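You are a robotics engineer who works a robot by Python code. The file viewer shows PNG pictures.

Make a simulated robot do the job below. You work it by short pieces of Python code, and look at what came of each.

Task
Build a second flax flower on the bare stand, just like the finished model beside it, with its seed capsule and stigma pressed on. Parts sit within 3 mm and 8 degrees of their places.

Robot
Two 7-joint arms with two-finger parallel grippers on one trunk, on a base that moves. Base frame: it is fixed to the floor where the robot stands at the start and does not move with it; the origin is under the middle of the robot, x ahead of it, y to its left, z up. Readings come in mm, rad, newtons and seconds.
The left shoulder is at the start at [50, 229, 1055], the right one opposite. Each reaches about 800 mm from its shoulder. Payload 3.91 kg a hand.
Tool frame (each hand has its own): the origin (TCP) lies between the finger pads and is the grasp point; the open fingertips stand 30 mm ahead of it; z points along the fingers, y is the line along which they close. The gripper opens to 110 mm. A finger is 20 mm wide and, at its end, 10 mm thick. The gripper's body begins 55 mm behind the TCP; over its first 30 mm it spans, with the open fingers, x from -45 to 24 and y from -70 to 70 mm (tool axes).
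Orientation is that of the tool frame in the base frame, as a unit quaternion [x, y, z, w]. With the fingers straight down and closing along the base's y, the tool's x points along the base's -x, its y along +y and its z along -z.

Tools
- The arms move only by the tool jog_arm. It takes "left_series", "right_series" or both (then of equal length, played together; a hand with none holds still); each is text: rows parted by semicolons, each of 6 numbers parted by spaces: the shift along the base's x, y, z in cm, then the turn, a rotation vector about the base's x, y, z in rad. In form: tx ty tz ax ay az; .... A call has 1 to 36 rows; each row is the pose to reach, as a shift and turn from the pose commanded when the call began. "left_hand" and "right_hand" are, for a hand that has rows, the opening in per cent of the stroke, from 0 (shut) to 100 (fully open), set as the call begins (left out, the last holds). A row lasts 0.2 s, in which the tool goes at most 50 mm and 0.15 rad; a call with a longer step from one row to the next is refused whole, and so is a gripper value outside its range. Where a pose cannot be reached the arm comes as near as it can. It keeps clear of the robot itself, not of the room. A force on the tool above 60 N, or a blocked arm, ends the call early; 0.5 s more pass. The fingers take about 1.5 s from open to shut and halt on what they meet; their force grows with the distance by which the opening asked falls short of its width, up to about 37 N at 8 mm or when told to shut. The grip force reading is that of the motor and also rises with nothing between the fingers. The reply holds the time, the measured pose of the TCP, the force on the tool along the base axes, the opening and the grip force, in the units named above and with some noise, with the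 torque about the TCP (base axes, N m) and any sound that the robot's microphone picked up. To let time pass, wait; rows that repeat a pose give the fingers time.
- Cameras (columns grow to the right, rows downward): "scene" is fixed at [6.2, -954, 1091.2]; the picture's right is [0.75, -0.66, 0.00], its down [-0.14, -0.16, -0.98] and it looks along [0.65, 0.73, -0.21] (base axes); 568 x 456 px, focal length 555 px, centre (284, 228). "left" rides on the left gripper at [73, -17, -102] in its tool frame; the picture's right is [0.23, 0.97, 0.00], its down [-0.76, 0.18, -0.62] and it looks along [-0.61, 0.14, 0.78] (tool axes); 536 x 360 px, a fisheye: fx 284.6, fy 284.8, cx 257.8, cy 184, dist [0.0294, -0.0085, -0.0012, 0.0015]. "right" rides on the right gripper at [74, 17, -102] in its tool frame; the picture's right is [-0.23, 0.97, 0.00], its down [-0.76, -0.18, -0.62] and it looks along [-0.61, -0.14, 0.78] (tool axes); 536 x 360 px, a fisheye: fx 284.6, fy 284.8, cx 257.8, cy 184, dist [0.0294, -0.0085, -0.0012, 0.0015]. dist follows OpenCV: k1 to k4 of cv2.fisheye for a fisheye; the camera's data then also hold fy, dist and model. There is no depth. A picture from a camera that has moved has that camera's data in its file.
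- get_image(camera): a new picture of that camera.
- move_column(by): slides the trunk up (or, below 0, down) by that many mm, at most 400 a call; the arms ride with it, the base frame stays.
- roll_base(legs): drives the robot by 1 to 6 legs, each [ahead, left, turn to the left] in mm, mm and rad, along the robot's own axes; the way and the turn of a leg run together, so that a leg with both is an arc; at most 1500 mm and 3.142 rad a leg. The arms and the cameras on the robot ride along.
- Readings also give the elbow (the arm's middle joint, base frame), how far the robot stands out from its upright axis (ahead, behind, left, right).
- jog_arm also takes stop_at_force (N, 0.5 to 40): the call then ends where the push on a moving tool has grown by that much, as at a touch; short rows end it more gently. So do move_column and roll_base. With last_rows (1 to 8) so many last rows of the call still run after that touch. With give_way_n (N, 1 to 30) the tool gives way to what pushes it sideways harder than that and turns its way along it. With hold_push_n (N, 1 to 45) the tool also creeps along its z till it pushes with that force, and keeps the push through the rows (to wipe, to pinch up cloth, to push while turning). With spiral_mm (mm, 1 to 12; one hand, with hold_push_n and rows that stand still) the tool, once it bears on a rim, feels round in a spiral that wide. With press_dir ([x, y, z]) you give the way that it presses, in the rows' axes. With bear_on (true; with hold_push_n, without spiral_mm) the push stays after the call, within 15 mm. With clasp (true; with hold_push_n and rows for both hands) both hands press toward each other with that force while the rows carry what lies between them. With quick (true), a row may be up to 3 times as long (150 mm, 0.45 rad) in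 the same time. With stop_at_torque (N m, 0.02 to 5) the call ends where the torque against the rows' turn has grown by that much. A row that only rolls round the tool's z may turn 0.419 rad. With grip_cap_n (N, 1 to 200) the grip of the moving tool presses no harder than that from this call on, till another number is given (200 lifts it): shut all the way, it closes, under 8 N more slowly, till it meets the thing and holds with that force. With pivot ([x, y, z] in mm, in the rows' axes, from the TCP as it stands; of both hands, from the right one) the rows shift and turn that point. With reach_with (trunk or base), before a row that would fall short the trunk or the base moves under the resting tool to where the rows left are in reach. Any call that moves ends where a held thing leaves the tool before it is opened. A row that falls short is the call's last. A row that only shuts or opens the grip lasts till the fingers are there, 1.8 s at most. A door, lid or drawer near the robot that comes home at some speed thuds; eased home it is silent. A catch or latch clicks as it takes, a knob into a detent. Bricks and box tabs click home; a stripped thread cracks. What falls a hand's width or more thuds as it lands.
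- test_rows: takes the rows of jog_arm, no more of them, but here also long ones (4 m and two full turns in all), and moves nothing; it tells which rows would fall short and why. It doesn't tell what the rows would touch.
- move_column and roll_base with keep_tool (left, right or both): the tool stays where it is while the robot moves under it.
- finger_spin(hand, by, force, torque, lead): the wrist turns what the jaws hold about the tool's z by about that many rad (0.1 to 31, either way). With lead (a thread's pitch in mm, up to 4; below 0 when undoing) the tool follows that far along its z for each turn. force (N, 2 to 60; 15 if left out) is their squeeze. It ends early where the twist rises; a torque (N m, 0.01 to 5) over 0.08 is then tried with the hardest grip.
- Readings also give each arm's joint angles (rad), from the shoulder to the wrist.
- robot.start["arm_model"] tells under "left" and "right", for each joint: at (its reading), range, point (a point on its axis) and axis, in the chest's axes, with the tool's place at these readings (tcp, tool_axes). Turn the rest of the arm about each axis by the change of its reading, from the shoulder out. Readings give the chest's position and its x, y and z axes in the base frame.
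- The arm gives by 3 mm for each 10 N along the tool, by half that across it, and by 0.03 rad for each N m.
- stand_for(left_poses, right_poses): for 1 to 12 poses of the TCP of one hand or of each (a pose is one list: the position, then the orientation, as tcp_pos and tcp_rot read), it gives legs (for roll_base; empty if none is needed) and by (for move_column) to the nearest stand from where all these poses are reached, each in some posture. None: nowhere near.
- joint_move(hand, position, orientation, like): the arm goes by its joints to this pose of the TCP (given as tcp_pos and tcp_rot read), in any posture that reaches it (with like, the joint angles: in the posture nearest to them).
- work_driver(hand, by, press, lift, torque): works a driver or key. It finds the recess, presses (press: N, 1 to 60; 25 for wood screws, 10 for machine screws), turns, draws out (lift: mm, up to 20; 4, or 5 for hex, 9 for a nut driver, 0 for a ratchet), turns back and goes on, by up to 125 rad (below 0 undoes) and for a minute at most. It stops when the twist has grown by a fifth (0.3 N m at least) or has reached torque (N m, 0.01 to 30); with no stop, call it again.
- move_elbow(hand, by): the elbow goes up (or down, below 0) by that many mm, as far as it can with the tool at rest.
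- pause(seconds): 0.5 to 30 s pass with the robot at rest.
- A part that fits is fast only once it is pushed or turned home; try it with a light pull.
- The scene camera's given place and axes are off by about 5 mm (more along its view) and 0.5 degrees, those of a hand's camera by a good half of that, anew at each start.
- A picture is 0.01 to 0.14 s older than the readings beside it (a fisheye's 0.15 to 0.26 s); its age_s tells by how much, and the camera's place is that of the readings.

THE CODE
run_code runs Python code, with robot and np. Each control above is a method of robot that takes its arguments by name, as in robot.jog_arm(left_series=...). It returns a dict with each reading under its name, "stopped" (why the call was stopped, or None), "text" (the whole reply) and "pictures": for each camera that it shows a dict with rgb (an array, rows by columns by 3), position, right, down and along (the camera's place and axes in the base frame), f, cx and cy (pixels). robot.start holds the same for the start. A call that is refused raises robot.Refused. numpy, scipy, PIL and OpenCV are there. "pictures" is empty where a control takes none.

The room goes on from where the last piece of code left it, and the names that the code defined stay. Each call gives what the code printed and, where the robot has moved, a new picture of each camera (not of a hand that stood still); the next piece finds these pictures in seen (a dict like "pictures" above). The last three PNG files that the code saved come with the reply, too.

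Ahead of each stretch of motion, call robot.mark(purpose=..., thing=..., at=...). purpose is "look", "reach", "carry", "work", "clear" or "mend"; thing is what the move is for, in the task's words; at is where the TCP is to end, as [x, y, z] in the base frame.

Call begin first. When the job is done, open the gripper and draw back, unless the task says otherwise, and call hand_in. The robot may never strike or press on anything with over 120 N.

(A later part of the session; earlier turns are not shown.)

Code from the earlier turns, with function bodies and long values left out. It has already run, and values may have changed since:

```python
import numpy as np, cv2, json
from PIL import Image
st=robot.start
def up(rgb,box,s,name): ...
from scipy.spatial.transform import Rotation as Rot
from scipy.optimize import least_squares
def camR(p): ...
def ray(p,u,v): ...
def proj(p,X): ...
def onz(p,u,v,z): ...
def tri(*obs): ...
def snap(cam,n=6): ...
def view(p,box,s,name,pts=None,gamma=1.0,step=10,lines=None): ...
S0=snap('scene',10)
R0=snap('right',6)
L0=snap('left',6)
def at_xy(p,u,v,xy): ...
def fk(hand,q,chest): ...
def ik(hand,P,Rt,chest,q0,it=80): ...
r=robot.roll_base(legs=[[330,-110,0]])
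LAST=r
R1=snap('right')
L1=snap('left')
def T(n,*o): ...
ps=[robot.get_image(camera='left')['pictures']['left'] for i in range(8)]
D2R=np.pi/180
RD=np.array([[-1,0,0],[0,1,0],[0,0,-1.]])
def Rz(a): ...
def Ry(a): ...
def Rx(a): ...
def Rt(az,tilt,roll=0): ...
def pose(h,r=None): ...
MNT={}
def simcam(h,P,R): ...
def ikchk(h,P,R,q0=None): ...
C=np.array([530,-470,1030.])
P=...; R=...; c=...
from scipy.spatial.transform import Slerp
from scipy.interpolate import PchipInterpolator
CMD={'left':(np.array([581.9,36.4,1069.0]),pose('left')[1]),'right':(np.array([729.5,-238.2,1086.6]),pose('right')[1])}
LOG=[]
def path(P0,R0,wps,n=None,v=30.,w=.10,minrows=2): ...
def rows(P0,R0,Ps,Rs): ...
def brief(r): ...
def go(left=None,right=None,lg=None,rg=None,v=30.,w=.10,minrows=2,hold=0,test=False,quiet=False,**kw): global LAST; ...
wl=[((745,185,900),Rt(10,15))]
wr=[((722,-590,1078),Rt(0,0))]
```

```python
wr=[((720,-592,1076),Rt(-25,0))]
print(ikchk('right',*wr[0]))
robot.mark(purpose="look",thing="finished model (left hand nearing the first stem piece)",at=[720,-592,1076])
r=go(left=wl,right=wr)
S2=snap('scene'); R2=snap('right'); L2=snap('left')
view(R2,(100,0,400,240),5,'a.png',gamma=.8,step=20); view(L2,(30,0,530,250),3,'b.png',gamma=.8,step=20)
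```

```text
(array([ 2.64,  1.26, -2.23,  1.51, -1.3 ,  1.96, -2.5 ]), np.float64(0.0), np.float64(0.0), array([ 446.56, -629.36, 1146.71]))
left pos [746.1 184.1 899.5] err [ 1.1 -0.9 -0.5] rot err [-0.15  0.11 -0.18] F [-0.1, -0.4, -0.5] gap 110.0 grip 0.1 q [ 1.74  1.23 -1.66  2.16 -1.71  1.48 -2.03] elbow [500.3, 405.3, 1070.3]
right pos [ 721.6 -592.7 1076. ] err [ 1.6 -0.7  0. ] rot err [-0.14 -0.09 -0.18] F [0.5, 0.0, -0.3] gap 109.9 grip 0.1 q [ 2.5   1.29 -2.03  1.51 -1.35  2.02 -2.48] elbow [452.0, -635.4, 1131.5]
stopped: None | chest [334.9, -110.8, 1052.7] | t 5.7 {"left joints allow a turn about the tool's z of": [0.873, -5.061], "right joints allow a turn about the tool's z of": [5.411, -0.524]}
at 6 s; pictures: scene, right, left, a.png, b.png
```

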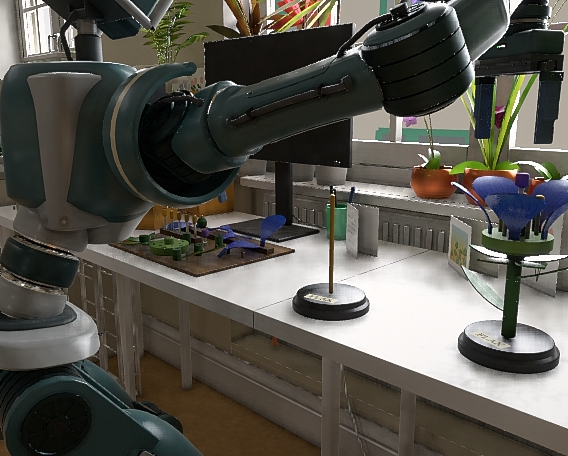

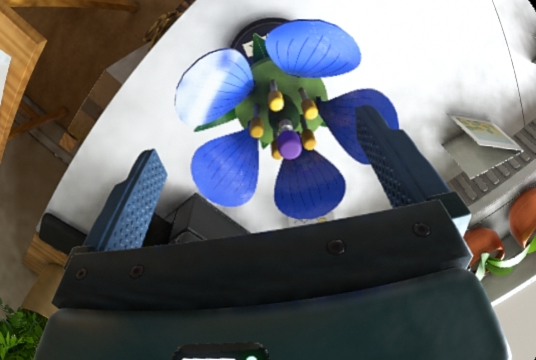

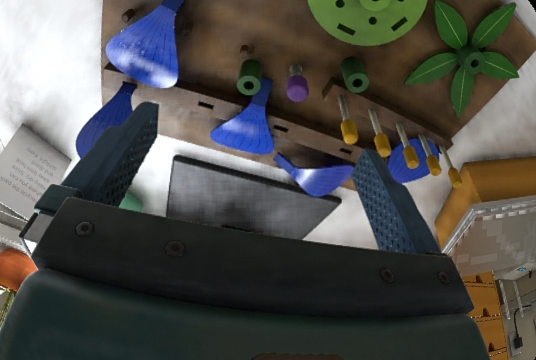

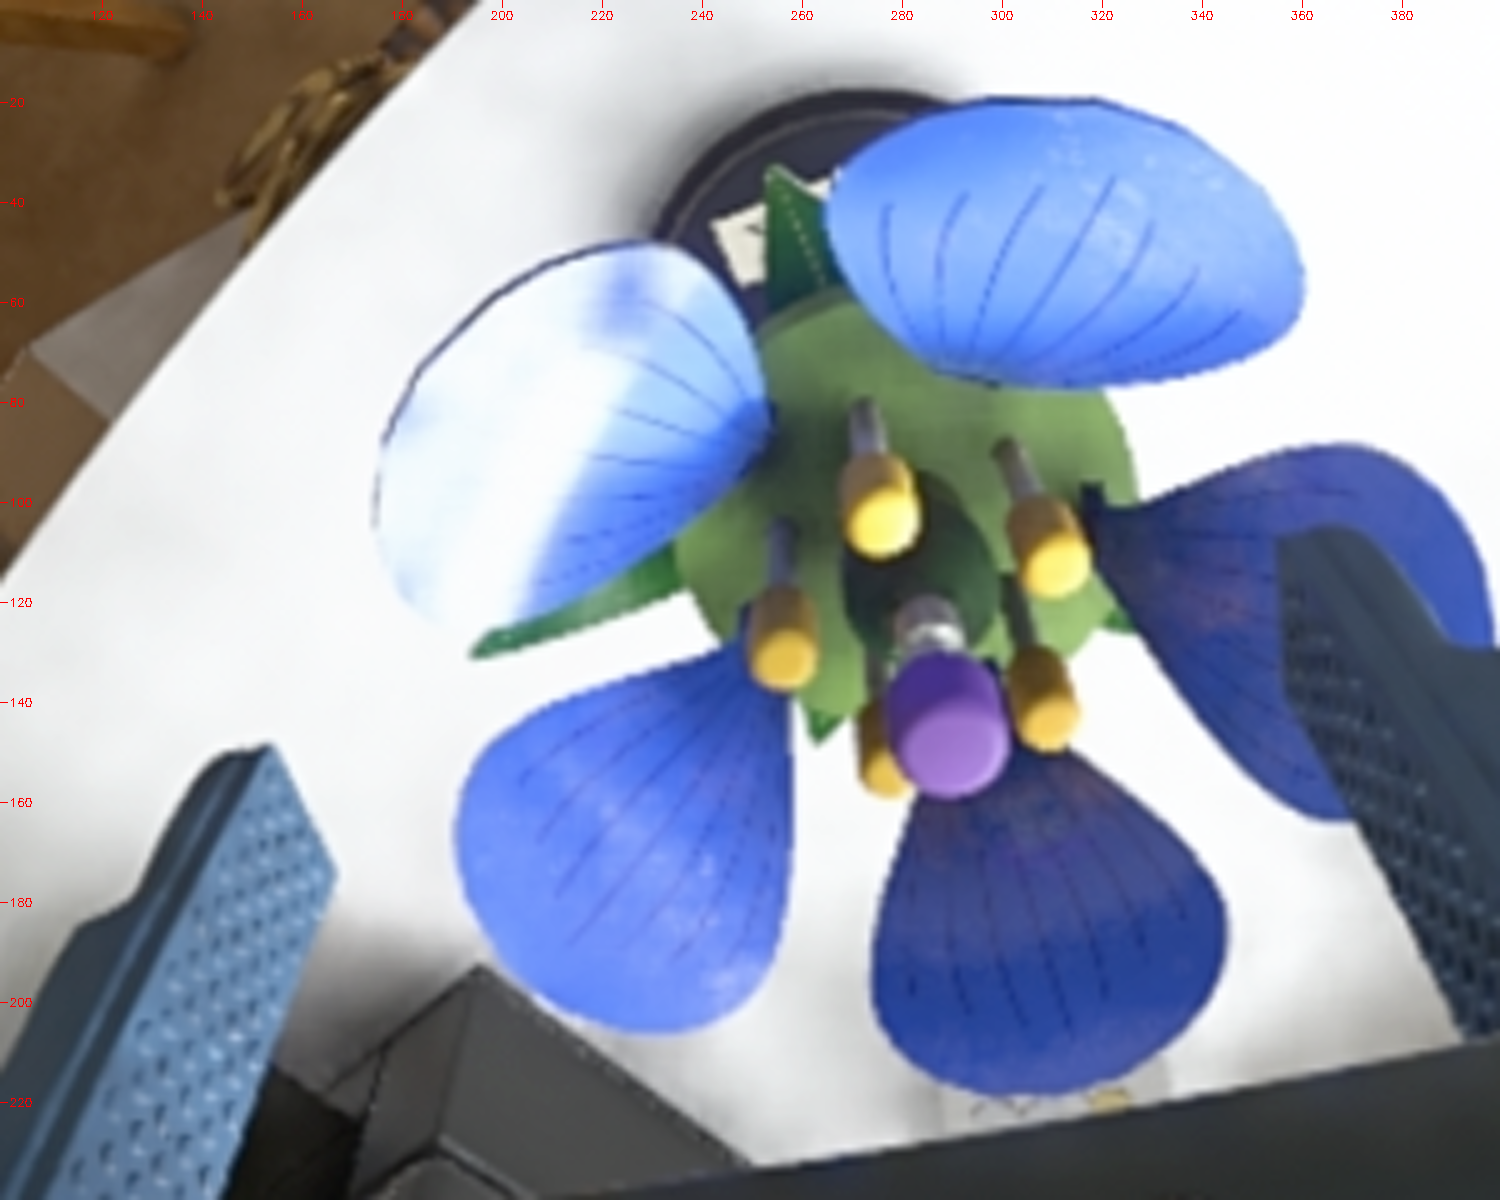

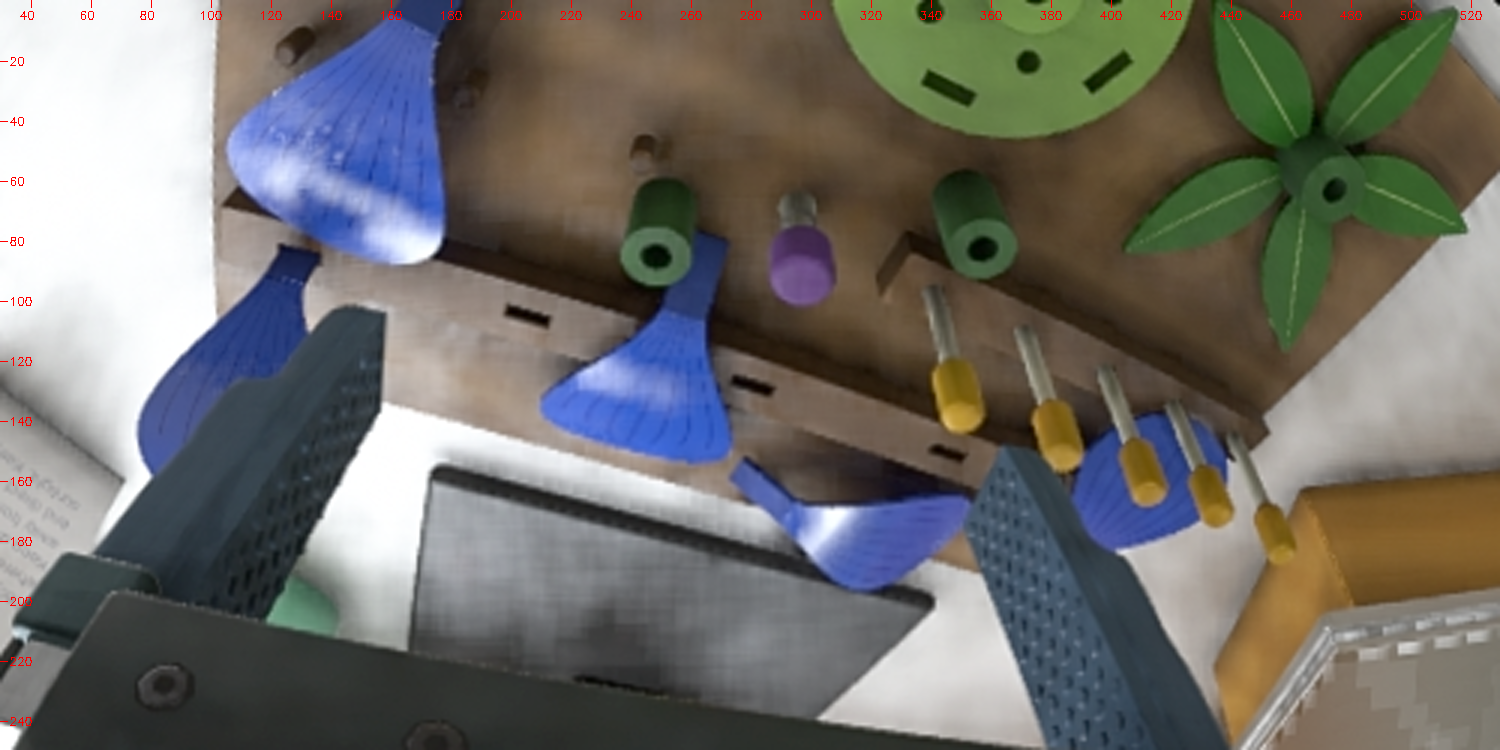

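```python
def az(v): return np.degrees(np.arctan2(v[1],v[0]))
def label(p,pts,z=759):
    X=np.array([onz(p,u,v,z) for u,v in pts]); d=(X[1]-X[0])+(X[2]-X[3]); c=X.mean(0)
    print('label centre',c,'len',np.linalg.norm(d)/2,'dir',az(d)); return c
# order: near-X-end, near-F-end, far-F-end, far-X-end
c=label(R1,[(56.2,97.3),(82.7,94.6),(85,106),(59,107.4)]); print(az(c-onz(R1,74,119,759)))
c=label(L1,[(39.6,67.5),(66,60.2),(68.8,72.3),(43,78.7)]); print(az(c-onz(L1,59.5,89,759)))
c=label(R0,[(192.3,201.2),(216.5,190),(222,197),(197.6,208)])
print(az(onz(R1,229.5,8.8,759)-onz(R1,193.2,30.7,759)))
c=label(S0,[(505,348.3),(470.5,336),(475,330.3),(511,345)])
c=label(S0,[(332,302.5),(303,296.3),(309,293),(338,299)])
st_top=T('stigma top',(R2,291,149.5),(S0,522.3,173.5))
M=st_top[:2]
for u,v in[(276,104),(311,112.5),(309.5,143.5),(277,153),(256.5,131.5)]:
    X=onz(R2,u,v,975); print('anther',X,np.linalg.norm(X[:2]-M),az(X[:2]-M),az(X[:2]-M)%72)
for u,v in[(272.5,82),(301,90),(255.5,106)]:
    X=onz(R2,u,v,913); print('stamen foot',X,np.linalg.norm(X[:2]-M),az(X[:2]-M),az(X[:2]-M)%72)
X=T('sepal front',(R2,254,32.5),(R1,23.3,113.8)); print(np.linalg.norm(X[:2]-M),az(X[:2]-M),az(X[:2]-M)%72, proj(S0,X))
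for n,p,u,v in(('s',R2,263,149),('s',R1,69,186.5),('s',R1,66.5,143),('s',S0,469,245.3),('s',S0,477,259.3)):
    Y=onz(p,u,v,X[2]); print(n,Y,np.linalg.norm(Y[:2]-M),az(Y[:2]-M),az(Y[:2]-M)%72)
for z in(880,890,900,910):
    Y=onz(R2,193.5,131,z); print('leaf2',Y,np.linalg.norm(Y[:2]-M),az(Y[:2]-M))
Y=np.array([792.03,-496.75]); print('leaf1',np.linalg.norm(Y-M),az(Y-M))
view(S2,(450,0,568,150),7,'a.png',gamma=.6)
view(S0,(455,235,568,345),10,'b.png',gamma=.5)
view(L2,(200,30,400,160),7,'c.png',gamma=.7)
```

```text
label centre [ 727.02 -584.02  759.  ] len 61.514291811140275 dir 73.98731656084398
160.57336018409177
label centre [ 670.72 -295.1   759.  ] len 61.359059487766324 dir 105.31407624090453
-165.29474764916867
label centre [ 670.28 -298.63  759.  ] len 62.18317857007886 dir 106.43824684170912
105.74425222225197
label centre [ 730.11 -588.67  759.  ] len 58.59875715497269 dir 83.83229643505628
label centre [ 674.27 -297.02  759.  ] len 58.88149090476619 dir 105.48081150529785
stigma top [ 764.16 -595.7   998.39] [2.84 1.67]
anther [ 735.25 -585.71  975.  ] 30.593825179074607 160.93125020049536 16.931250200495356
anther [ 757.61 -568.16  975.  ] 28.310584580772005 103.37837535565136 31.378375355651357
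anther [ 780.66 -584.54  975.  ] 19.916449340584553 34.0922473037422 34.0922473037422
anther [ 771.5  -611.54  975.  ] 17.450774241101485 -65.1160653068367 6.883934693163297
anther [ 744.75 -612.31  975.  ] 25.54472879676118 -139.46331602149056 4.536683978509444
stamen foot [ 737.41 -587.13  913.  ] 28.091447610813614 162.23440878657618 18.234408786576182
stamen foot [ 760.85 -569.94  913.  ] 25.977388728509503 97.32714771422592 25.327147714225916
stamen foot [ 747.09 -615.72  913.  ] 26.31089233299966 -130.46131174168434 13.53868825831566
sepal front [ 692.4 -574.1  881.9] [0.08 0.07]
74.94327847628782 163.24132522193895 19.24132522193895 [473.28 260.9 ]
s [ 807.03 -652.33  881.9 ] 71.02029608258317 -52.86954745676004 19.13045254323996
s [ 830.28 -572.32  881.9 ] 70.13634039197241 19.477690635928564 19.477690635928564
s [ 759.67 -523.8   881.9 ] 72.03999721957976 93.57606437995285 21.576064379952854
s [ 767.76 -523.32  881.9 ] 72.47728579175859 87.15071578654562 15.150715786545618
s [ 703.83 -573.19  881.9 ] 64.3948414076266 159.5322001369064 15.532200136906397
leaf2 [ 735.82 -701.89  880.  ] 109.9037499327318 -104.94477971672107
leaf2 [ 733.3  -696.61  890.  ] 105.51574445357578 -107.00688034550367
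leaf2 [ 730.78 -691.32  900.  ] 101.27615079224725 -109.24473483103687
leaf2 [ 728.26 -686.04  910.  ] 97.20438994398111 -111.67404482063294
leaf1 102.80385313732974 74.2713584957623
at 6 s; pictures: a.png, b.png, c.png
```

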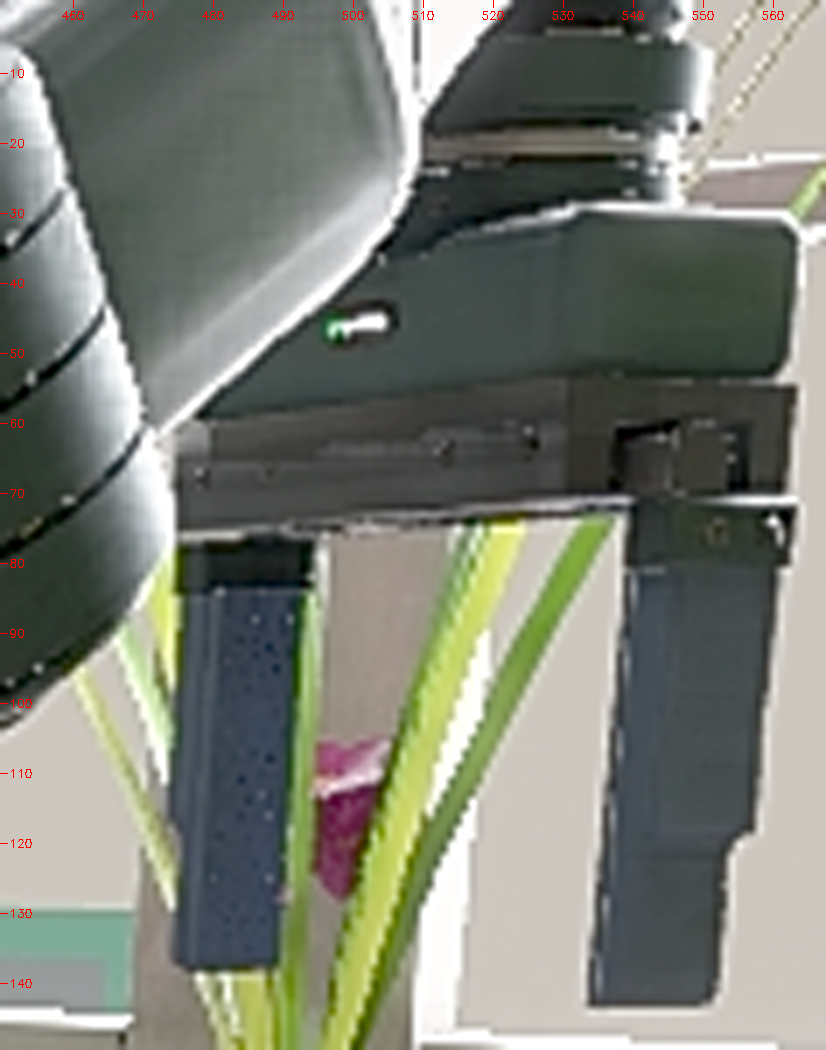

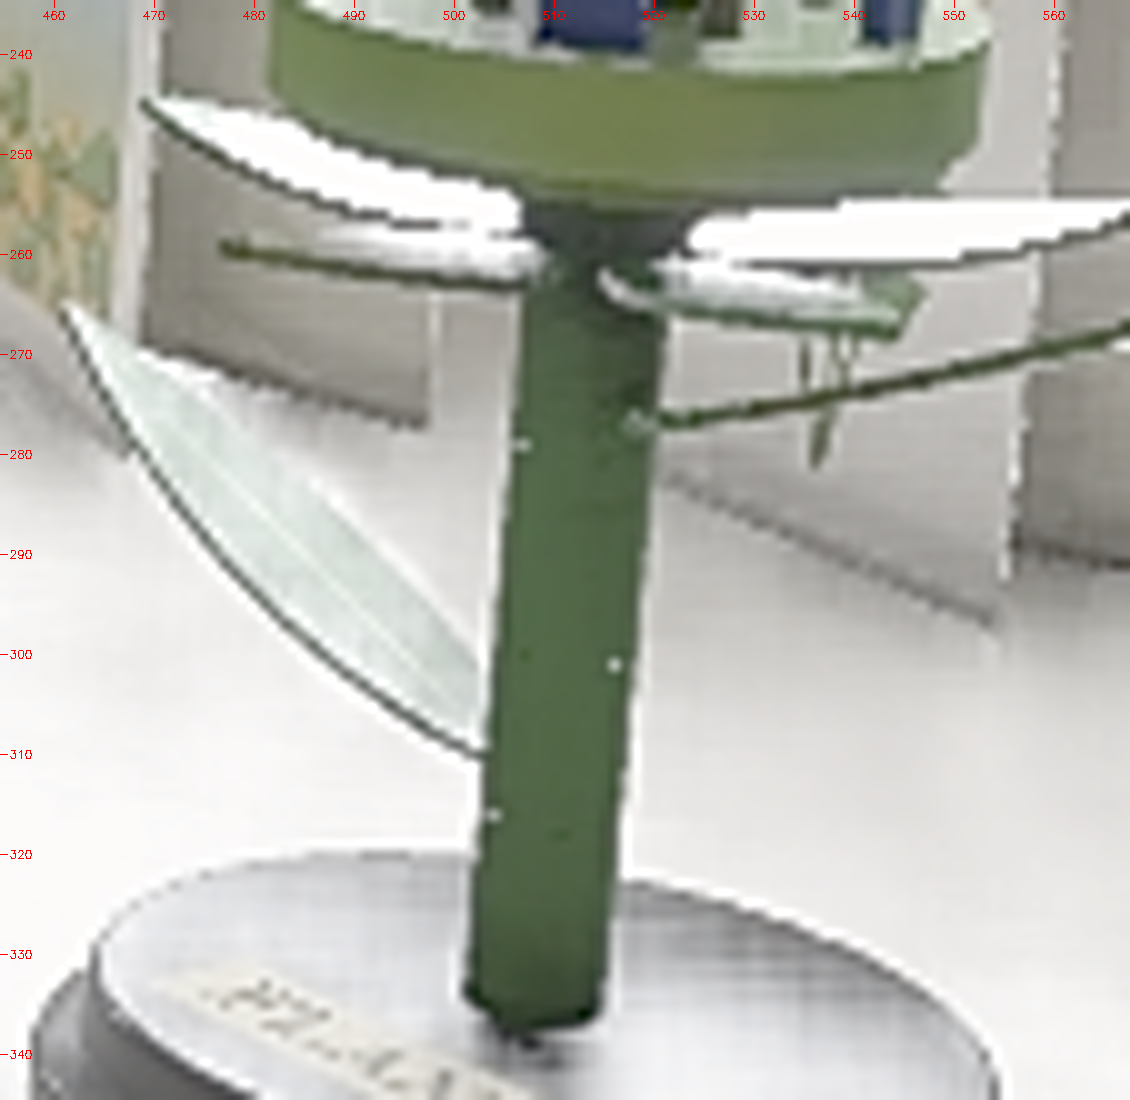

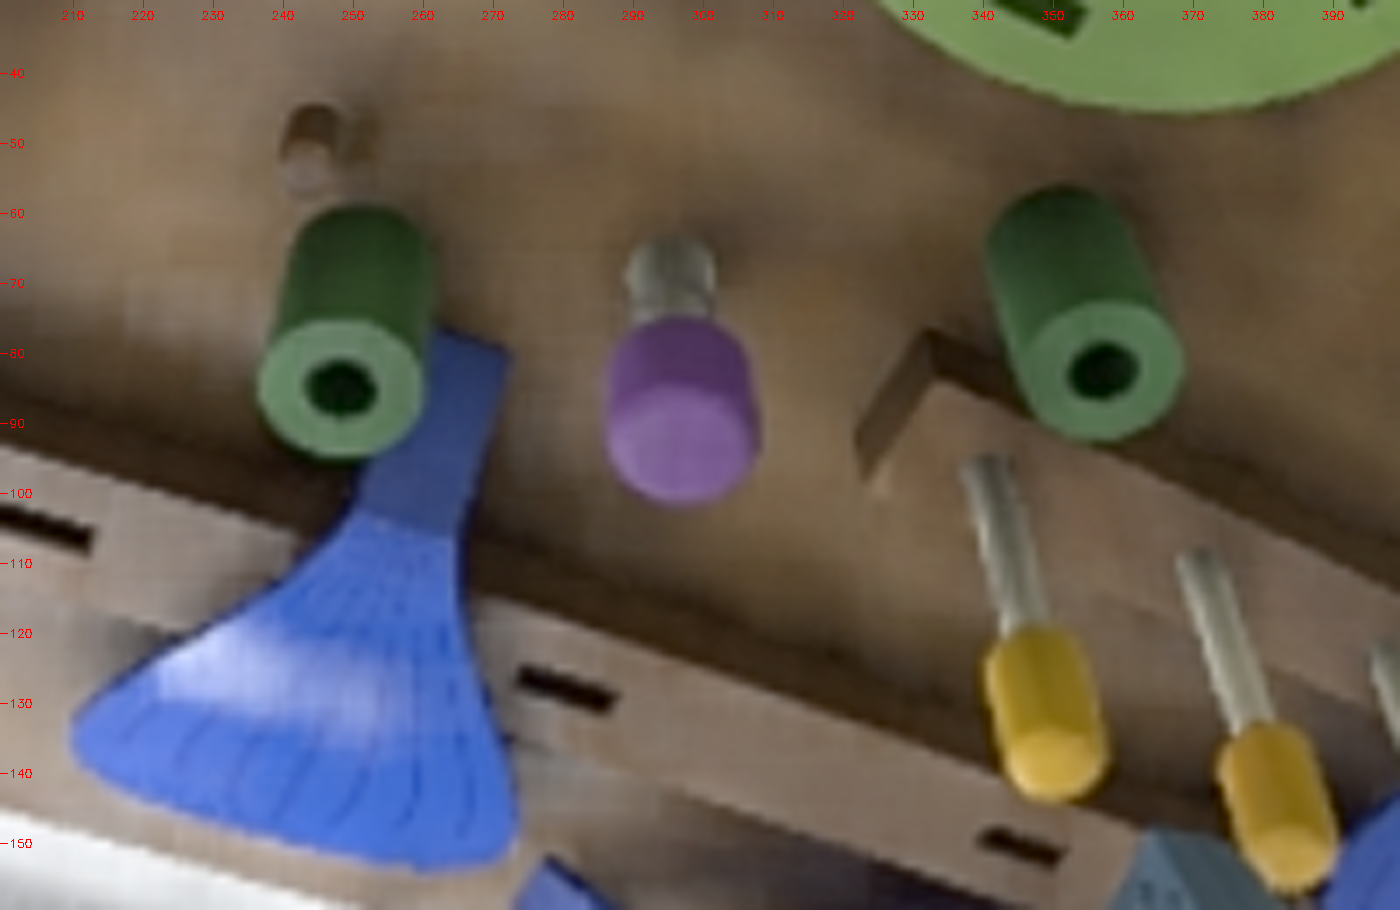

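```python
print(st['pictures']['left']['position'],L0['position'],st['pictures']['right']['position'],R0['position'])
print(r['pictures'].keys(), [ (k,r['pictures'][k]['position']) for k in r['pictures']], L2['position'],R2['position'],seen['left']['position'])
r1=dict(left_tcp_pos=[581.7,36.7,1070.0],left_tcp_rot=[-0.002,1.0,-0.001,0.0],right_tcp_pos=[730.3,-237.8,1086.2],right_tcp_rot=[-0.003,1,-0.001,0])
for h,ps in(('left',(L0,L1,L2)),('right',(R0,R1,R2))):
    for p,rr in zip(ps,(st,r1,r)):
        P,R=pose(h,rr); print(h,R.T@(p['position']-P),(camR(p)@R)[2].round(4).tolist(),(camR(p)@R)[0].round(4).tolist())
for h in('left','right'):
    print(fk(h,r[h+'_joint angles'],np.array(r['chest position']))[0],r[h+'_tcp_pos'],r['chest axes'])
print(r['text'])
```

```text
[ 175.6  127.  1171.2] [ 175.6  127.  1171.2] [ 322.4 -110.9 1188.9] [ 322.4 -110.9 1188.9]
dict_keys([]) [] [653.6 150.4 979.6] [ 660.7 -544.3 1178.2] [653.6 150.4 979.6]
left [  73.53  -18.76 -103.01] [-0.6061, 0.1422, 0.7825] [0.2282, 0.9736, -0.0001]
left [  71.88  -19.01 -100.16] [-0.6079, 0.144, 0.7808] [0.2282, 0.9735, -0.0019]
left [  73.11  -17.61 -102.24] [-0.6071, 0.1432, 0.7815] [0.2285, 0.9735, -0.001]
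right [  72.5    18.3  -102.38] [-0.6044, -0.1396, 0.7843] [-0.2264, 0.9741, -0.0011]
right [  74.2    17.54 -102.03] [-0.6064, -0.1418, 0.7825] [-0.2308, 0.9729, -0.0025]
right [  75.46   17.73 -102.41] [-0.6049, -0.1418, 0.7836] [-0.23, 0.9732, -0.0013]
[747.92 183.48 898.76] [746.1, 184.1, 899.5] [[1.0, 0.0032, 0.0], [-0.0032, 1.0, -0.0001], [0.0, 0.0001, 1.0]]
[ 720.59 -593.85 1075.62] [721.6, -592.7, 1076.0] [[1.0, 0.0032, 0.0], [-0.0032, 1.0, -0.0001], [0.0, 0.0001, 1.0]]
clock: 5.7
left_tcp_pos: [746.1, 184.1, 899.5]
left_tcp_rot: [-0.085, 0.988, 0.01, 0.129]
left_contact_force: [-0.1, -0.4, -0.5]
left_ft_torque: [0.01, -0.01, -0.02]
left_finger_gap: 110.0
left_grasp_force: 0.1
left_joint angles: [1.742, 1.232, -1.658, 2.164, -1.712, 1.484, -2.033]
left_elbow: [500.3, 405.3, 1070.3]
right_tcp_pos: [721.6, -592.7, 1076.0]
right_tcp_rot: [0.218, 0.976, -0.001, 0.001]
right_contact_force: [0.5, 0.0, -0.3]
right_ft_torque: [-0.02, 0.01, 0.0]
right_finger_gap: 109.9
right_grasp_force: 0.1
right_joint angles: [2.501, 1.286, -2.032, 1.511, -1.349, 2.021, -2.482]
right_elbow: [452.0, -635.4, 1131.5]
left joints allow a turn about the tool's z of: [0.873, -5.061]
right joints allow a turn about the tool's z of: [5.411, -0.524]
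trunk travel left (down, up): [-275.0, 228.0]
robot x, y, heading: [336.7, -109.6, 0.002]
stands out: [444.0, 295.0, 578.0, 579.0]
chest position: [334.9, -110.8, 1052.7]
chest axes: [[1.0, 0.0032, 0.0], [-0.0032, 1.0, -0.0001], [0.0, 0.0001, 1.0]]
at 6 s; pictures: none, as the robot has not moved
```

```python
def crop(p,box,s,gamma=1,pts=None,step=10,lines=None):
    view(p,box,s,'_t.bmp',pts=pts,gamma=gamma,step=step,lines=lines); return np.array(Image.open('_t.bmp'))
def mosaic(ims,name,cols=2):
    H=max(i.shape[0] for i in ims);W=max(i.shape[1] for i in ims)
    rws=(len(ims)+cols-1)//cols; o=np.zeros((rws*H,cols*W,3),np.uint8)
    for k,i in enumerate(ims): o[k//cols*H:k//cols*H+i.shape[0],k%cols*W:k%cols*W+i.shape[1]]=i
    Image.fromarray(o).save(name)
def toolcam(h,t=None,C=None):
    t=MNT[h][0] if t is None else t; C=MNT[h][1] if C is None else C
    return dict(position=t,right=C[0],down=C[1],along=C[2],f=284.6,fy=284.8,cx=257.8,cy=184.,dist=L1['dist'],model='fisheye')
def orth(C):
    U,_,V=np.linalg.svd(C); return U@V
MNT['left']=(np.array([73.2,-18.3,-102.0]),orth(np.array([[0.2283,0.9735,-0.001],[-0.7612,0.1778,-0.6236],[-0.607,0.1431,0.7817]])))
MNT['right']=(np.array([73.9,17.9,-102.3]),orth(np.array([[-0.229,0.9734,-0.0016],[-0.7623,-0.1804,-0.6216],[-0.6052,-0.1411,0.7835]])))
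def fl(h,g=110):
    c=toolcam(h); return [proj(c,[[10,s*g/2,-20],[10,s*g/2,5],[10,s*g/2,30],[-10,s*g/2,30],[-10,s*g/2,5],[-10,s*g/2,-20]]) for s in(-1,1)]
print(fl('left'),fl('right'))
mosaic([crop(L1,(115,90,175,170),11,lines=fl('left')),crop(L0,(340,135,400,215),11,lines=fl('left'))],'a.png')
mosaic([crop(R1,(120,135,180,215),11,lines=fl('right')),crop(R1,(340,95,400,175),11,lines=fl('right'))],'b.png')
```

```text
[array([[121.53, 158.06],
       [142.97, 126.51],
       [159.23, 104.09],
       [157.51, 137.32],
       [142.99, 163.21],
       [124.88, 197.76]]), array([[391.04, 207.47],
       [373.59, 172.61],
       [359.39, 146.1 ],
       [345.68, 173.98],
       [356.7 , 202.25],
       [369.76, 238.06]])] [array([[125.9 , 209.05],
       [143.01, 174.2 ],
       [156.95, 147.66],
       [170.63, 175.42],
       [159.83, 203.69],
       [147.06, 239.46]]), array([[394.13, 159.4 ],
       [372.67, 127.94],
       [356.37, 105.53],
       [358.1 , 138.55],
       [372.67, 164.37],
       [390.82, 198.76]])]
at 6 s; pictures: a.png, b.png
```

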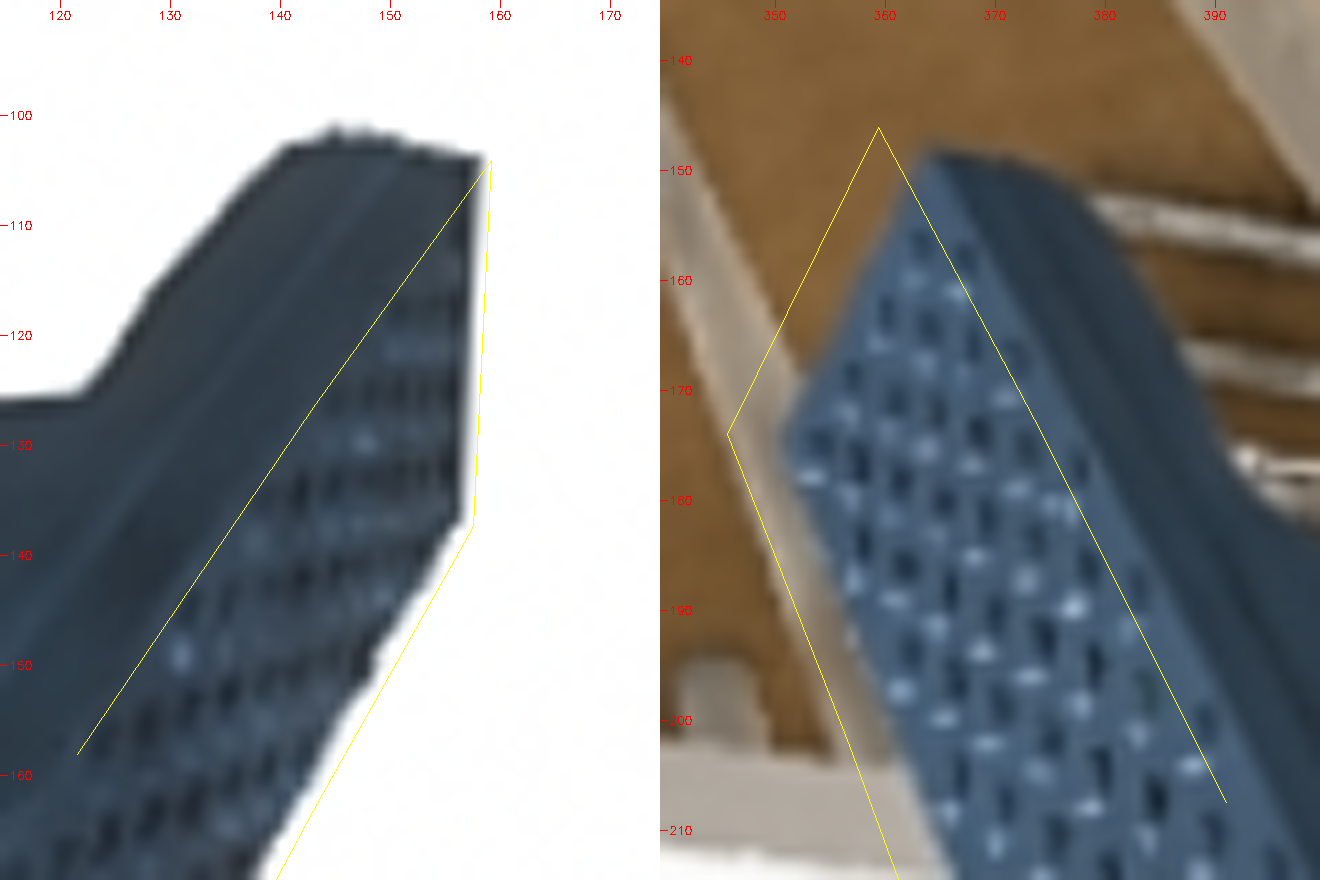

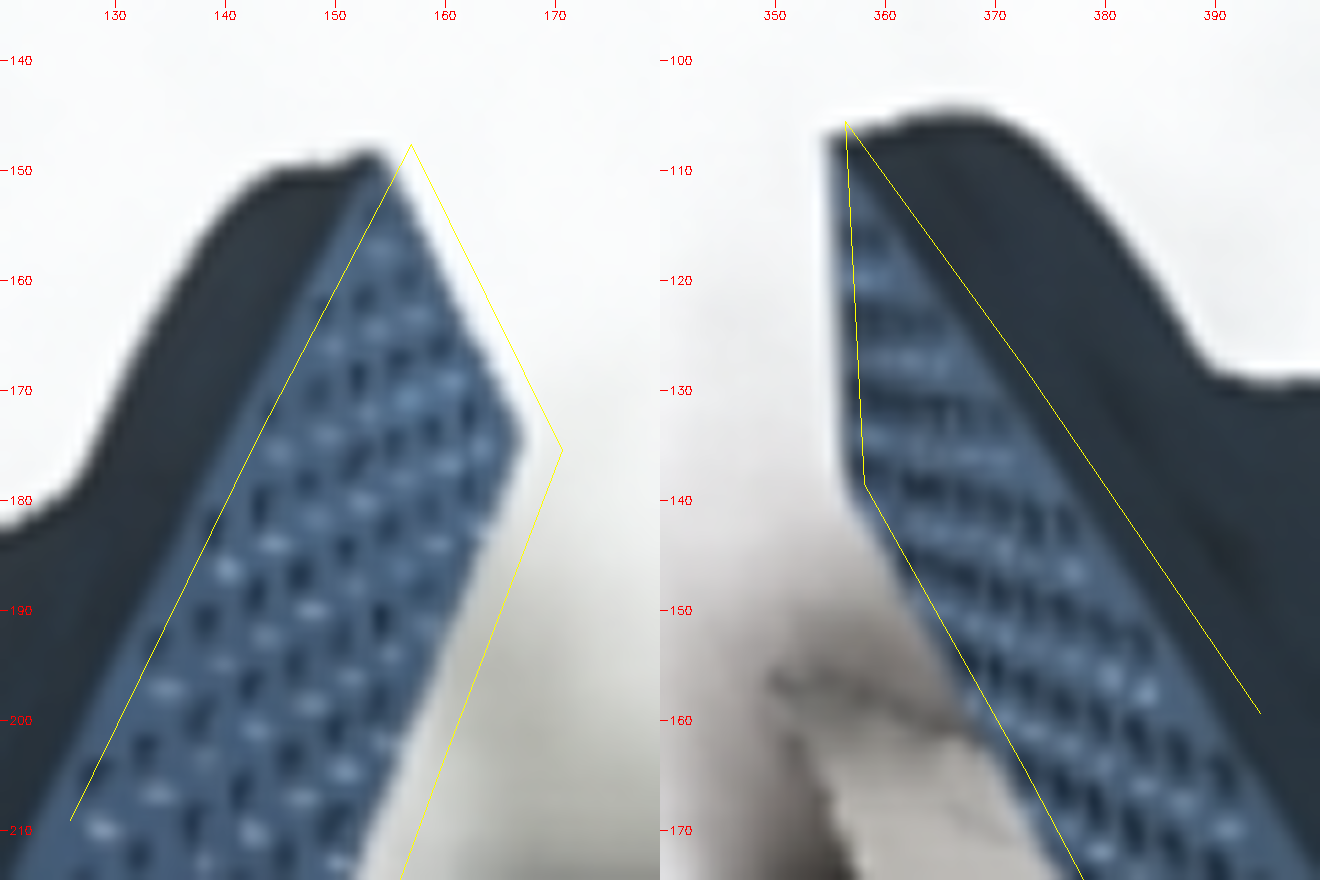

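```python
PIC={'S':S0,'L0':L0,'L1':L1,'L2':L2,'R0':R0,'R1':R1,'R2':R2}
def dark(p,u,v,rad,it=3):
    g=p['rgb'].astype(float).mean(2)
    g=g**1.0
    for _ in range(it):
        x0,x1=max(int(u-rad-2),0),int(u+rad+3);y0,y1=max(int(v-rad-2),0),int(v+rad+3)
        w=g[y0:y1,x0:x1];yy,xx=np.mgrid[y0:y0+w.shape[0],x0:x0+w.shape[1]]
        d=np.hypot(xx-u,yy-v);m=d<=rad
        bg=np.median(w[(d>rad-1.2)&m]);lo=w[m].min()
        wt=np.clip((bg-w)/(bg-lo+1e-6)-.3,0,.5)*m
        u,v=(wt*xx).sum()/wt.sum(),(wt*yy).sum()/wt.sum()
    return (round(u,2),round(v,2))
OBS={}
def add(name,**o):
    d=OBS.setdefault(name,{})
    for k,x in o.items():
        d[k]=dark(PIC[k],*x) if len(x)==3 else x
add('tube1',L1=(312.6,180.5,4),R1=(496.8,53.3,3.2),L2=(248.2,85,8),S=(218.5,235))
add('tube2',R0=(462.7,181.7,3),R1=(527,31.2,3),L2=(357,82.3,8),S=(186.6,232.7))
add('hub',L1=(363.5,133.3,4.5),R0=(457.8,159.3,3.2),S=(169,238))
add('calyx',L1=(418.6,144,3.8),R0=(497,145.3,3),L2=(474.5,63,6.5),S=(144,235.3))
add('dh1',L1=(350,122.2,4),R0=(445.6,155,3),R1=(508.7,2.8,2.8))
add('dh2',L1=(366.3,116.2,4),R0=(456.2,145.8,3))
add('dh3',L1=(375,128.2,4),R0=(464,150.5,3))
add('dh4',L1=(364.3,141.4,3.2),L2=(372.5,20.5,7.5))
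add('dh5',L1=(349.2,138,4),R0=(447.7,164.8,3),R1=(519.4,3.3,3))
add('ds1',L1=(355.7,110.5,7),R0=(447.8,145.5,5))
add('ds2',L1=(379,116.5,6),R0=(465,141.8,4.5))
add('ds3',L1=(376.5,139.3,6),R0=(467,157.3,5),L2=(399,24,12))
add('ds4',L1=(353.5,147.8,5),R0=(452,169.5,4),L2=(346,29.5,12))
add('ds5',L1=(339.8,131,6),R0=(440,163.5,4.5),R1=(514,11.7,4.5))
add('slot2',L1=(289,192.5,5.5),R1=(478.3,76.2,4.5),L2=(205.7,105,10))
add('slot3',L1=(327.8,198.3,4.5),R1=(507.5,72.8),L2=(280.5,128,9))
add('slot4',R1=(532,70.5,3.5),L2=(345.3,150.5,7.5))
add('bcNR',L1=(248,61),S=(196,274.5),L0=(165.5,206.5))
add('bcFR',L1=(223.5,206),R1=(421,116.5),S=(294,249.5))
add('bcNL',L1=(456.5,118),R0=(519,110.5),S=(107.5,243),L0=(341.5,230.5))
add('rodfoot',L1=(59.5,89),R1=(220,34),R0=(216,210.5),S=(330.5,292))
add('rodtop',R1=(196.3,65.2),S=(332.2,194))
add('lab1',L1=(39.6,67.5),R0=(192.3,201.2),R1=(185.2,18.5))
add('lab2',L1=(66,60.2),R0=(216.5,190))
add('lab3',L1=(68.8,72.3),R0=(222,197),R1=(229.5,8.8))
add('lab4',L1=(43,78.7),R0=(197.6,208),R1=(193.2,30.7))
add('leafA',L1=(323.2,103.8),S=(176.5,248.3),R0=(425.5,152.5))
add('leafB',L1=(312,137),R1=(486,7.7),S=(197.7,243.5))
add('leafBtip',L1=(248.5,131),R1=(443,10.7))
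add('mleaf1',R1=(103.5,140),S=(461.3,265.3))
add('msepal',R2=(254,32.5),R1=(23.3,113.8))
add('mstig',R2=(291,149.5),S=(522.3,173.5))
add('sep1',L1=(386,163.5),L2=(404.5,83.5),R0=(477,168))
add('sep2',L1=(420,171),L2=(458.5,117),R0=(503.3,161.5))
add('sep3',L1=(448,139.7),L2=(518.7,77),R0=(517.3,130.7))
add('sep4',L1=(433,107.5),L2=(515,2.5),R0=(501,115))
add('stigma',L2=(297.3,93),R1=(515,47),S=(204.7,230))
add('an1',L2=(349.8,139.3),R0=(469,202.5),S=(194.5,215.8))
FING={'left':[((10,-1),(158.3,103.7)),((-10,-1),(156.6,137)),((10,1),(364.0,147.7)),((-10,1),(350.5,174.5))],
      'right':[((10,-1),(154.2,148.0)),((-10,-1),(167.2,174.3)),((10,1),(354.6,106.5)),((-10,1),(356.3,138.5))]}
def adj(p,d):
    q=dict(p);C=camR(p); q['position']=p['position']+C.T@d[:3]
    C=orth(Rot.from_rotvec(d[3:]*D2R).as_matrix()@C); q['right'],q['down'],q['along']=C; return q
KIND={'S':'scene','L':'left','R':'right'}
CAL={k:np.zeros(6) for k in('scene','left','right')}; PN={}; PT={}
def ba(sp=.6,sa=.1,verbose=True):
    global FP
    names=[n for n in OBS if len(OBS[n])>1]; pk=[k for k in PIC if k[0]!='S' and any(k in OBS[n] for n in names)]
    X0=[tri(*[(PIC[k],*uv) for k,uv in OBS[n].items()])[0] for n in names]
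    idx={k:[i for i,n in enumerate(names) if k in OBS[n]] for k in ['S']+pk}
    uvs={k:np.array([OBS[names[i]][k] for i in idx[k]]) for k in idx}
    def un(x):
        cal=dict(zip(('scene','left','right'),x[:18].reshape(3,6))); fp=x[18:21]
        pn=dict(zip(pk,x[21:21+6*len(pk)].reshape(-1,6))); X=x[21+6*len(pk):].reshape(-1,3); return cal,fp,pn,X
    def f(x,rep=False):
        cal,fp,pn,X=un(x); o=[]
        for k in idx:
            c=adj(PIC[k],cal[KIND[k[0]]]+pn.get(k,0)); e=proj(c,X[idx[k]])-uvs[k]
            if rep: print(k,'rms',np.sqrt((e**2).mean()).round(2),[(names[i],ee.round(1).tolist()) for i,ee in zip(idx[k],e) if np.abs(ee).max()>.8],pn.get(k,''))
            o.append(e.ravel()/.35)
        for h in FING:
            c=adj(toolcam(h),cal[h]); e=np.array([proj(c,[a*(1+fp[2]/10),s*(55+fp[0]),30+fp[1]])-uv for (a,s),uv in FING[h]])
            if rep: print(h,'fingers',e.ravel())
            o.append(e.ravel()/.4)
        o+=[cal['scene']/[4,4,7,.4,.4,.4],cal['left']/[2.5,2.5,2.5,.25,.25,.25],cal['right']/[2.5,2.5,2.5,.25,.25,.25],fp/[.8,.8,.5]]
        o+=[pn[k]/[sp,sp,sp,sa,sa,sa] for k in pk]
        return np.concatenate(o)
    x0=np.r_[CAL['scene'],CAL['left'],CAL['right'],0,0,0,np.concatenate([PN.get(k,np.zeros(6)) for k in pk]),np.ravel(X0)]
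    s=least_squares(f,x0,loss='soft_l1',f_scale=2.,max_nfev=25)
    cal,FP,pn,X=un(s.x); CAL.update(cal); PN.update(pn); PT.update(dict(zip(names,X)))
    if verbose: f(s.x,True); print(CAL,FP,s.cost)
ba()
for n,X in PT.items(): print(n,X)
```

```text
S rms 0.13 [] 
L0 rms 0.11 [] [ 0.2   0.23 -0.06  0.07 -0.07  0.03]
L1 rms 1.42 [('dh1', [0.6, 8.2]), ('ds1', [-0.8, 0.1]), ('ds5', [0.9, 6.9]), ('slot2', [0.1, 1.3])] [-0.03  0.32 -0.35 -0.    0.01  0.07]
L2 rms 0.11 [] [-0.25 -0.4  -0.1  -0.07  0.07 -0.06]
R0 rms 0.36 [('ds1', [1.4, -0.4]), ('ds3', [-1.2, -0.1])] [ 0.18 -0.25  0.14 -0.04  0.   -0.17]
R1 rms 3.1 [('dh1', [-6.0, -1.8]), ('dh5', [-9.0, -0.3]), ('ds5', [-15.4, -2.1])] [ 0.02 -0.47 -0.03 -0.   -0.02  0.1 ]
R2 rms 0.07 [] [ 0.16  0.48  0.18  0.07 -0.02 -0.02]
left fingers [ 0.09  0.21  0.14 -0.32 -0.01 -0.21 -0.22  0.29]
right fingers [-0.16  0.09  0.06  0.41  0.08 -0.09 -0.04 -0.3 ]
{'scene': array([-0.69,  1.11,  4.18, -0.1 ,  0.11, -0.15]), 'left': array([-0.87, -0.23,  1.56, -0.03,  0.12,  0.09]), 'right': array([ 1.19, -0.43, -2.  ,  0.3 , -0.15,  0.19])} [ 1.06 -0.19 -0.26] 318.0417649305596
tube1 [786.74 181.71 773.64]
tube2 [743.03 262.48 772.6 ]
hub [674.38 231.04 775.56]
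calyx [667.8  351.58 763.19]
dh1 [693.58 228.34 732.04]
dh2 [648.71 228.6  763.63]
dh3 [664.9  253.36 762.65]
dh4 [691.68 243.87 766.42]
dh5 [693.14 215.25 766.78]
ds1 [645.84 209.18 745.97]
ds2 [642.79 250.31 763.14]
ds3 [681.22 260.3  772.81]
ds4 [707.74 228.56 770.25]
ds5 [711.08 214.36 735.82]
slot2 [834.99 153.87 756.55]
slot3 [831.1  232.4  758.99]
slot4 [827.32 311.79 758.98]
bcNR [618.6   25.91 739.92]
bcFR [915.    39.17 741.27]
bcNL [599.83 424.56 739.86]
rodfoot [ 706.31 -287.06  760.7 ]
rodtop [ 706.3  -286.55  940.12]
lab1 [ 669.72 -328.97  760.75]
lab2 [ 653.04 -268.96  760.66]
lab3 [ 673.66 -264.16  760.49]
lab4 [ 690.7  -323.76  760.24]
leafA [646.92 150.21 769.42]
leafB [705.68 151.5  770.42]
leafBtip [711.59  48.87 785.82]
mleaf1 [ 792.52 -493.86  838.72]
msepal [ 694.12 -573.32  883.48]
mstig [ 765.48 -593.06  997.73]
sep1 [726.81 311.57 757.27]
sep2 [722.86 394.79 758.15]
sep3 [642.47 418.5  756.1 ]
sep4 [595.84 347.76 755.55]
stigma [770.82 219.36 782.66]
an1 [772.74 267.52 812.58]
at 6 s; pictures: none, as the robot has not moved
```

```python
OBS['dh4']['R1']=OBS['dh5']['R1']; OBS['dh5']['R1']=OBS['dh1'].pop('R1'); OBS['ds4']['R1']=OBS['ds5'].pop('R1')
print(OBS['ds1'],OBS['ds3'],OBS['slot2'],OBS['slot3'])
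OBS['ds1']['R0']=(447.8,145.5); OBS['ds3']['R0']=(467,157.3); OBS['slot2']['L1']=(289,192.5);OBS['slot3']['L1']=(327.8,198.3);OBS['slot2']['L2']=(205.7,105);OBS['slot3']['L2']=(280.5,128);OBS['slot4']['L2']=(345.3,150.5);OBS['slot4']['R1']=(532,70.5);OBS['slot2']['R1']=(478.3,76.2)
ba()
for n,X in PT.items(): print(n,X)
```

```text
{'L1': (np.float64(354.35), np.float64(106.93)), 'R0': (np.float64(443.11), np.float64(141.88))} {'L1': (np.float64(376.25), np.float64(139.87)), 'R0': (np.float64(468.64), np.float64(159.2)), 'L2': (np.float64(398.82), np.float64(23.63))} {'L1': (np.float64(288.87), np.float64(189.98)), 'R1': (np.float64(478.37), np.float64(76.19)), 'L2': (np.float64(205.81), np.float64(104.06))} {'L1': (np.float64(327.47), np.float64(198.38)), 'R1': (507.5, 72.8), 'L2': (np.float64(280.14), np.float64(128.03))}
S rms 0.12 [] 
L0 rms 0.08 [] [ 0.12  0.19 -0.06  0.06 -0.04  0.02]
L1 rms 0.13 [] [-0.05  0.09 -0.32 -0.05  0.02  0.04]
L2 rms 0.07 [] [-0.06 -0.34 -0.01 -0.03  0.02  0.02]
R0 rms 0.24 [] [ 0.14 -0.14  0.3  -0.01 -0.   -0.1 ]
R1 rms 0.15 [] [ 0.04 -0.11 -0.13 -0.02 -0.01 -0.  ]
R2 rms 0.04 [] [ 0.05  0.28  0.1   0.04 -0.01 -0.01]
left fingers [ 0.09  0.14  0.1  -0.39 -0.01 -0.09 -0.24  0.38]
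right fingers [-0.1   0.16  0.1   0.5   0.03 -0.2  -0.04 -0.4 ]
{'scene': array([-1.37,  1.32,  3.76, -0.08,  0.1 , -0.22]), 'left': array([-0.98, -0.23,  2.02, -0.06,  0.07,  0.13]), 'right': array([ 1.09, -0.04, -1.57,  0.13, -0.17,  0.15])} [ 0.9  -0.21 -0.29] 26.930029608291136
tube1 [786.98 182.2  773.44]
tube2 [743.22 262.98 772.31]
hub [673.63 230.77 775.42]
calyx [667.62 351.97 762.51]
dh1 [666.09 205.44 763.58]
dh2 [648.05 228.5  763.27]
dh3 [664.21 253.25 762.26]
dh4 [692.24 245.09 763.89]
dh5 [693.7  216.22 762.85]
ds1 [635.45 197.78 773.99]
ds2 [642.11 250.17 762.82]
ds3 [682.6  264.67 764.5 ]
ds4 [709.05 230.42 765.77]
ds5 [686.17 195.38 762.59]
slot2 [835.93 154.64 757.35]
slot3 [831.45 233.53 758.28]
slot4 [828.13 312.8  757.87]
bcNR [618.06  25.99 739.73]
bcFR [915.12  39.64 740.54]
bcNL [599.01 424.01 739.96]
rodfoot [ 705.91 -286.66  760.05]
rodtop [ 706.33 -286.41  939.62]
lab1 [ 669.16 -328.35  760.51]
lab2 [ 652.68 -268.7   760.09]
lab3 [ 673.16 -263.61  760.19]
lab4 [ 690.14 -323.19  759.9 ]
leafA [646.26 150.07 769.24]
leafB [705.61 151.99 770.24]
leafBtip [711.3   49.21 786.17]
mleaf1 [ 791.98 -493.79  837.84]
msepal [ 693.57 -573.06  882.66]
mstig [ 765.33 -593.12  996.98]
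sep1 [727.35 313.07 755.17]
sep2 [722.83 395.81 756.93]
sep3 [642.14 419.19 755.1 ]
sep4 [595.54 348.39 754.38]
stigma [771.02 219.81 782.68]
an1 [773.06 268.24 811.9 ]
at 6 s; pictures: none, as the robot has not moved
```

```python
def C(p,kind=None):
    if kind is None:
        for k,q in PIC.items():
            if q is p: return adj(p,CAL[KIND[k[0]]]+PN.get(k,0))
        kind=p.get('kind','scene')
    return adj(p,CAL[kind])
Sc=C(S0); M=np.array([765.0,-593.5])
print(onz(Sc,508,334.8,760),tri((Sc,508,334.8),(C(R1),74,119)))
for n,(u,v) in dict(j1=(504,316),j2=(516,301),j3=(507,279),calyxbot=(514,261),disctop=(517.5,234.5),stigbot=(521,185.5),stigtop=(522,173.5)).items(): print(n,at_xy(Sc,u,v,M))
def onplane(p,u,v,X0,n):
    d=ray(p,u,v); return p['position']+d*np.dot(np.array(X0)-p['position'],n)/np.dot(d,n)
def circ(c,r,z=None,n=48):
    a=np.linspace(0,2*np.pi,n+1); z=c[2] if z is None else z
    return np.c_[c[0]+r*np.cos(a),c[1]+r*np.sin(a),np.full(n+1,z)]
lines=[proj(Sc,circ(M,50,z)) for z in(913,897)]+[proj(Sc,circ(M,10,z)) for z in(760,792,816,848,872)]+[proj(Sc,circ(M,9,z)) for z in(997,979)]
view(S0,(440,160,568,345),8,'a.png',gamma=.6,lines=lines)
c=C(L1); H=PT['hub']
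lines=[proj(c,circ(H,50,z)) for z in(763,747)]+[proj(c,circ(H,12,z)) for z in(775.5,763)]+[proj(c,circ(PT[k],10,z)) for k in('leafA','leafB','tube1','calyx') for z in(PT[k][2],740)]
view(L1,(290,85,450,195),9,'b.png',gamma=.7,lines=lines)
lines=[proj(Sc,circ(H,50,z)) for z in(763,747)]+[proj(Sc,circ(PT[k],10,z)) for k in('leafA','leafB','tube1','tube2','calyx') for z in(PT[k][2],740)]
mosaic([crop(S0,(115,222,235,268),13,gamma=.6),crop(S0,(115,222,235,268),13,gamma=.6,lines=lines)],'c.png',1)
```

```text
[ 759.17 -595.89  760.  ] (array([ 762.62, -594.73,  758.99]), array([0.4 , 0.31]))
j1 [ 761.53 -586.31  785.93]
j2 [ 767.69 -599.32  811.26]
j3 [ 761.43 -586.12  842.97]
calyxbot [ 764.6  -592.64  870.88]
disctop [ 765.25 -594.04  910.14]
stigbot [ 764.81 -593.1   980.27]
stigtop [ 764.78 -593.04  997.06]
at 6 s; pictures: a.png, b.png, c.png
```

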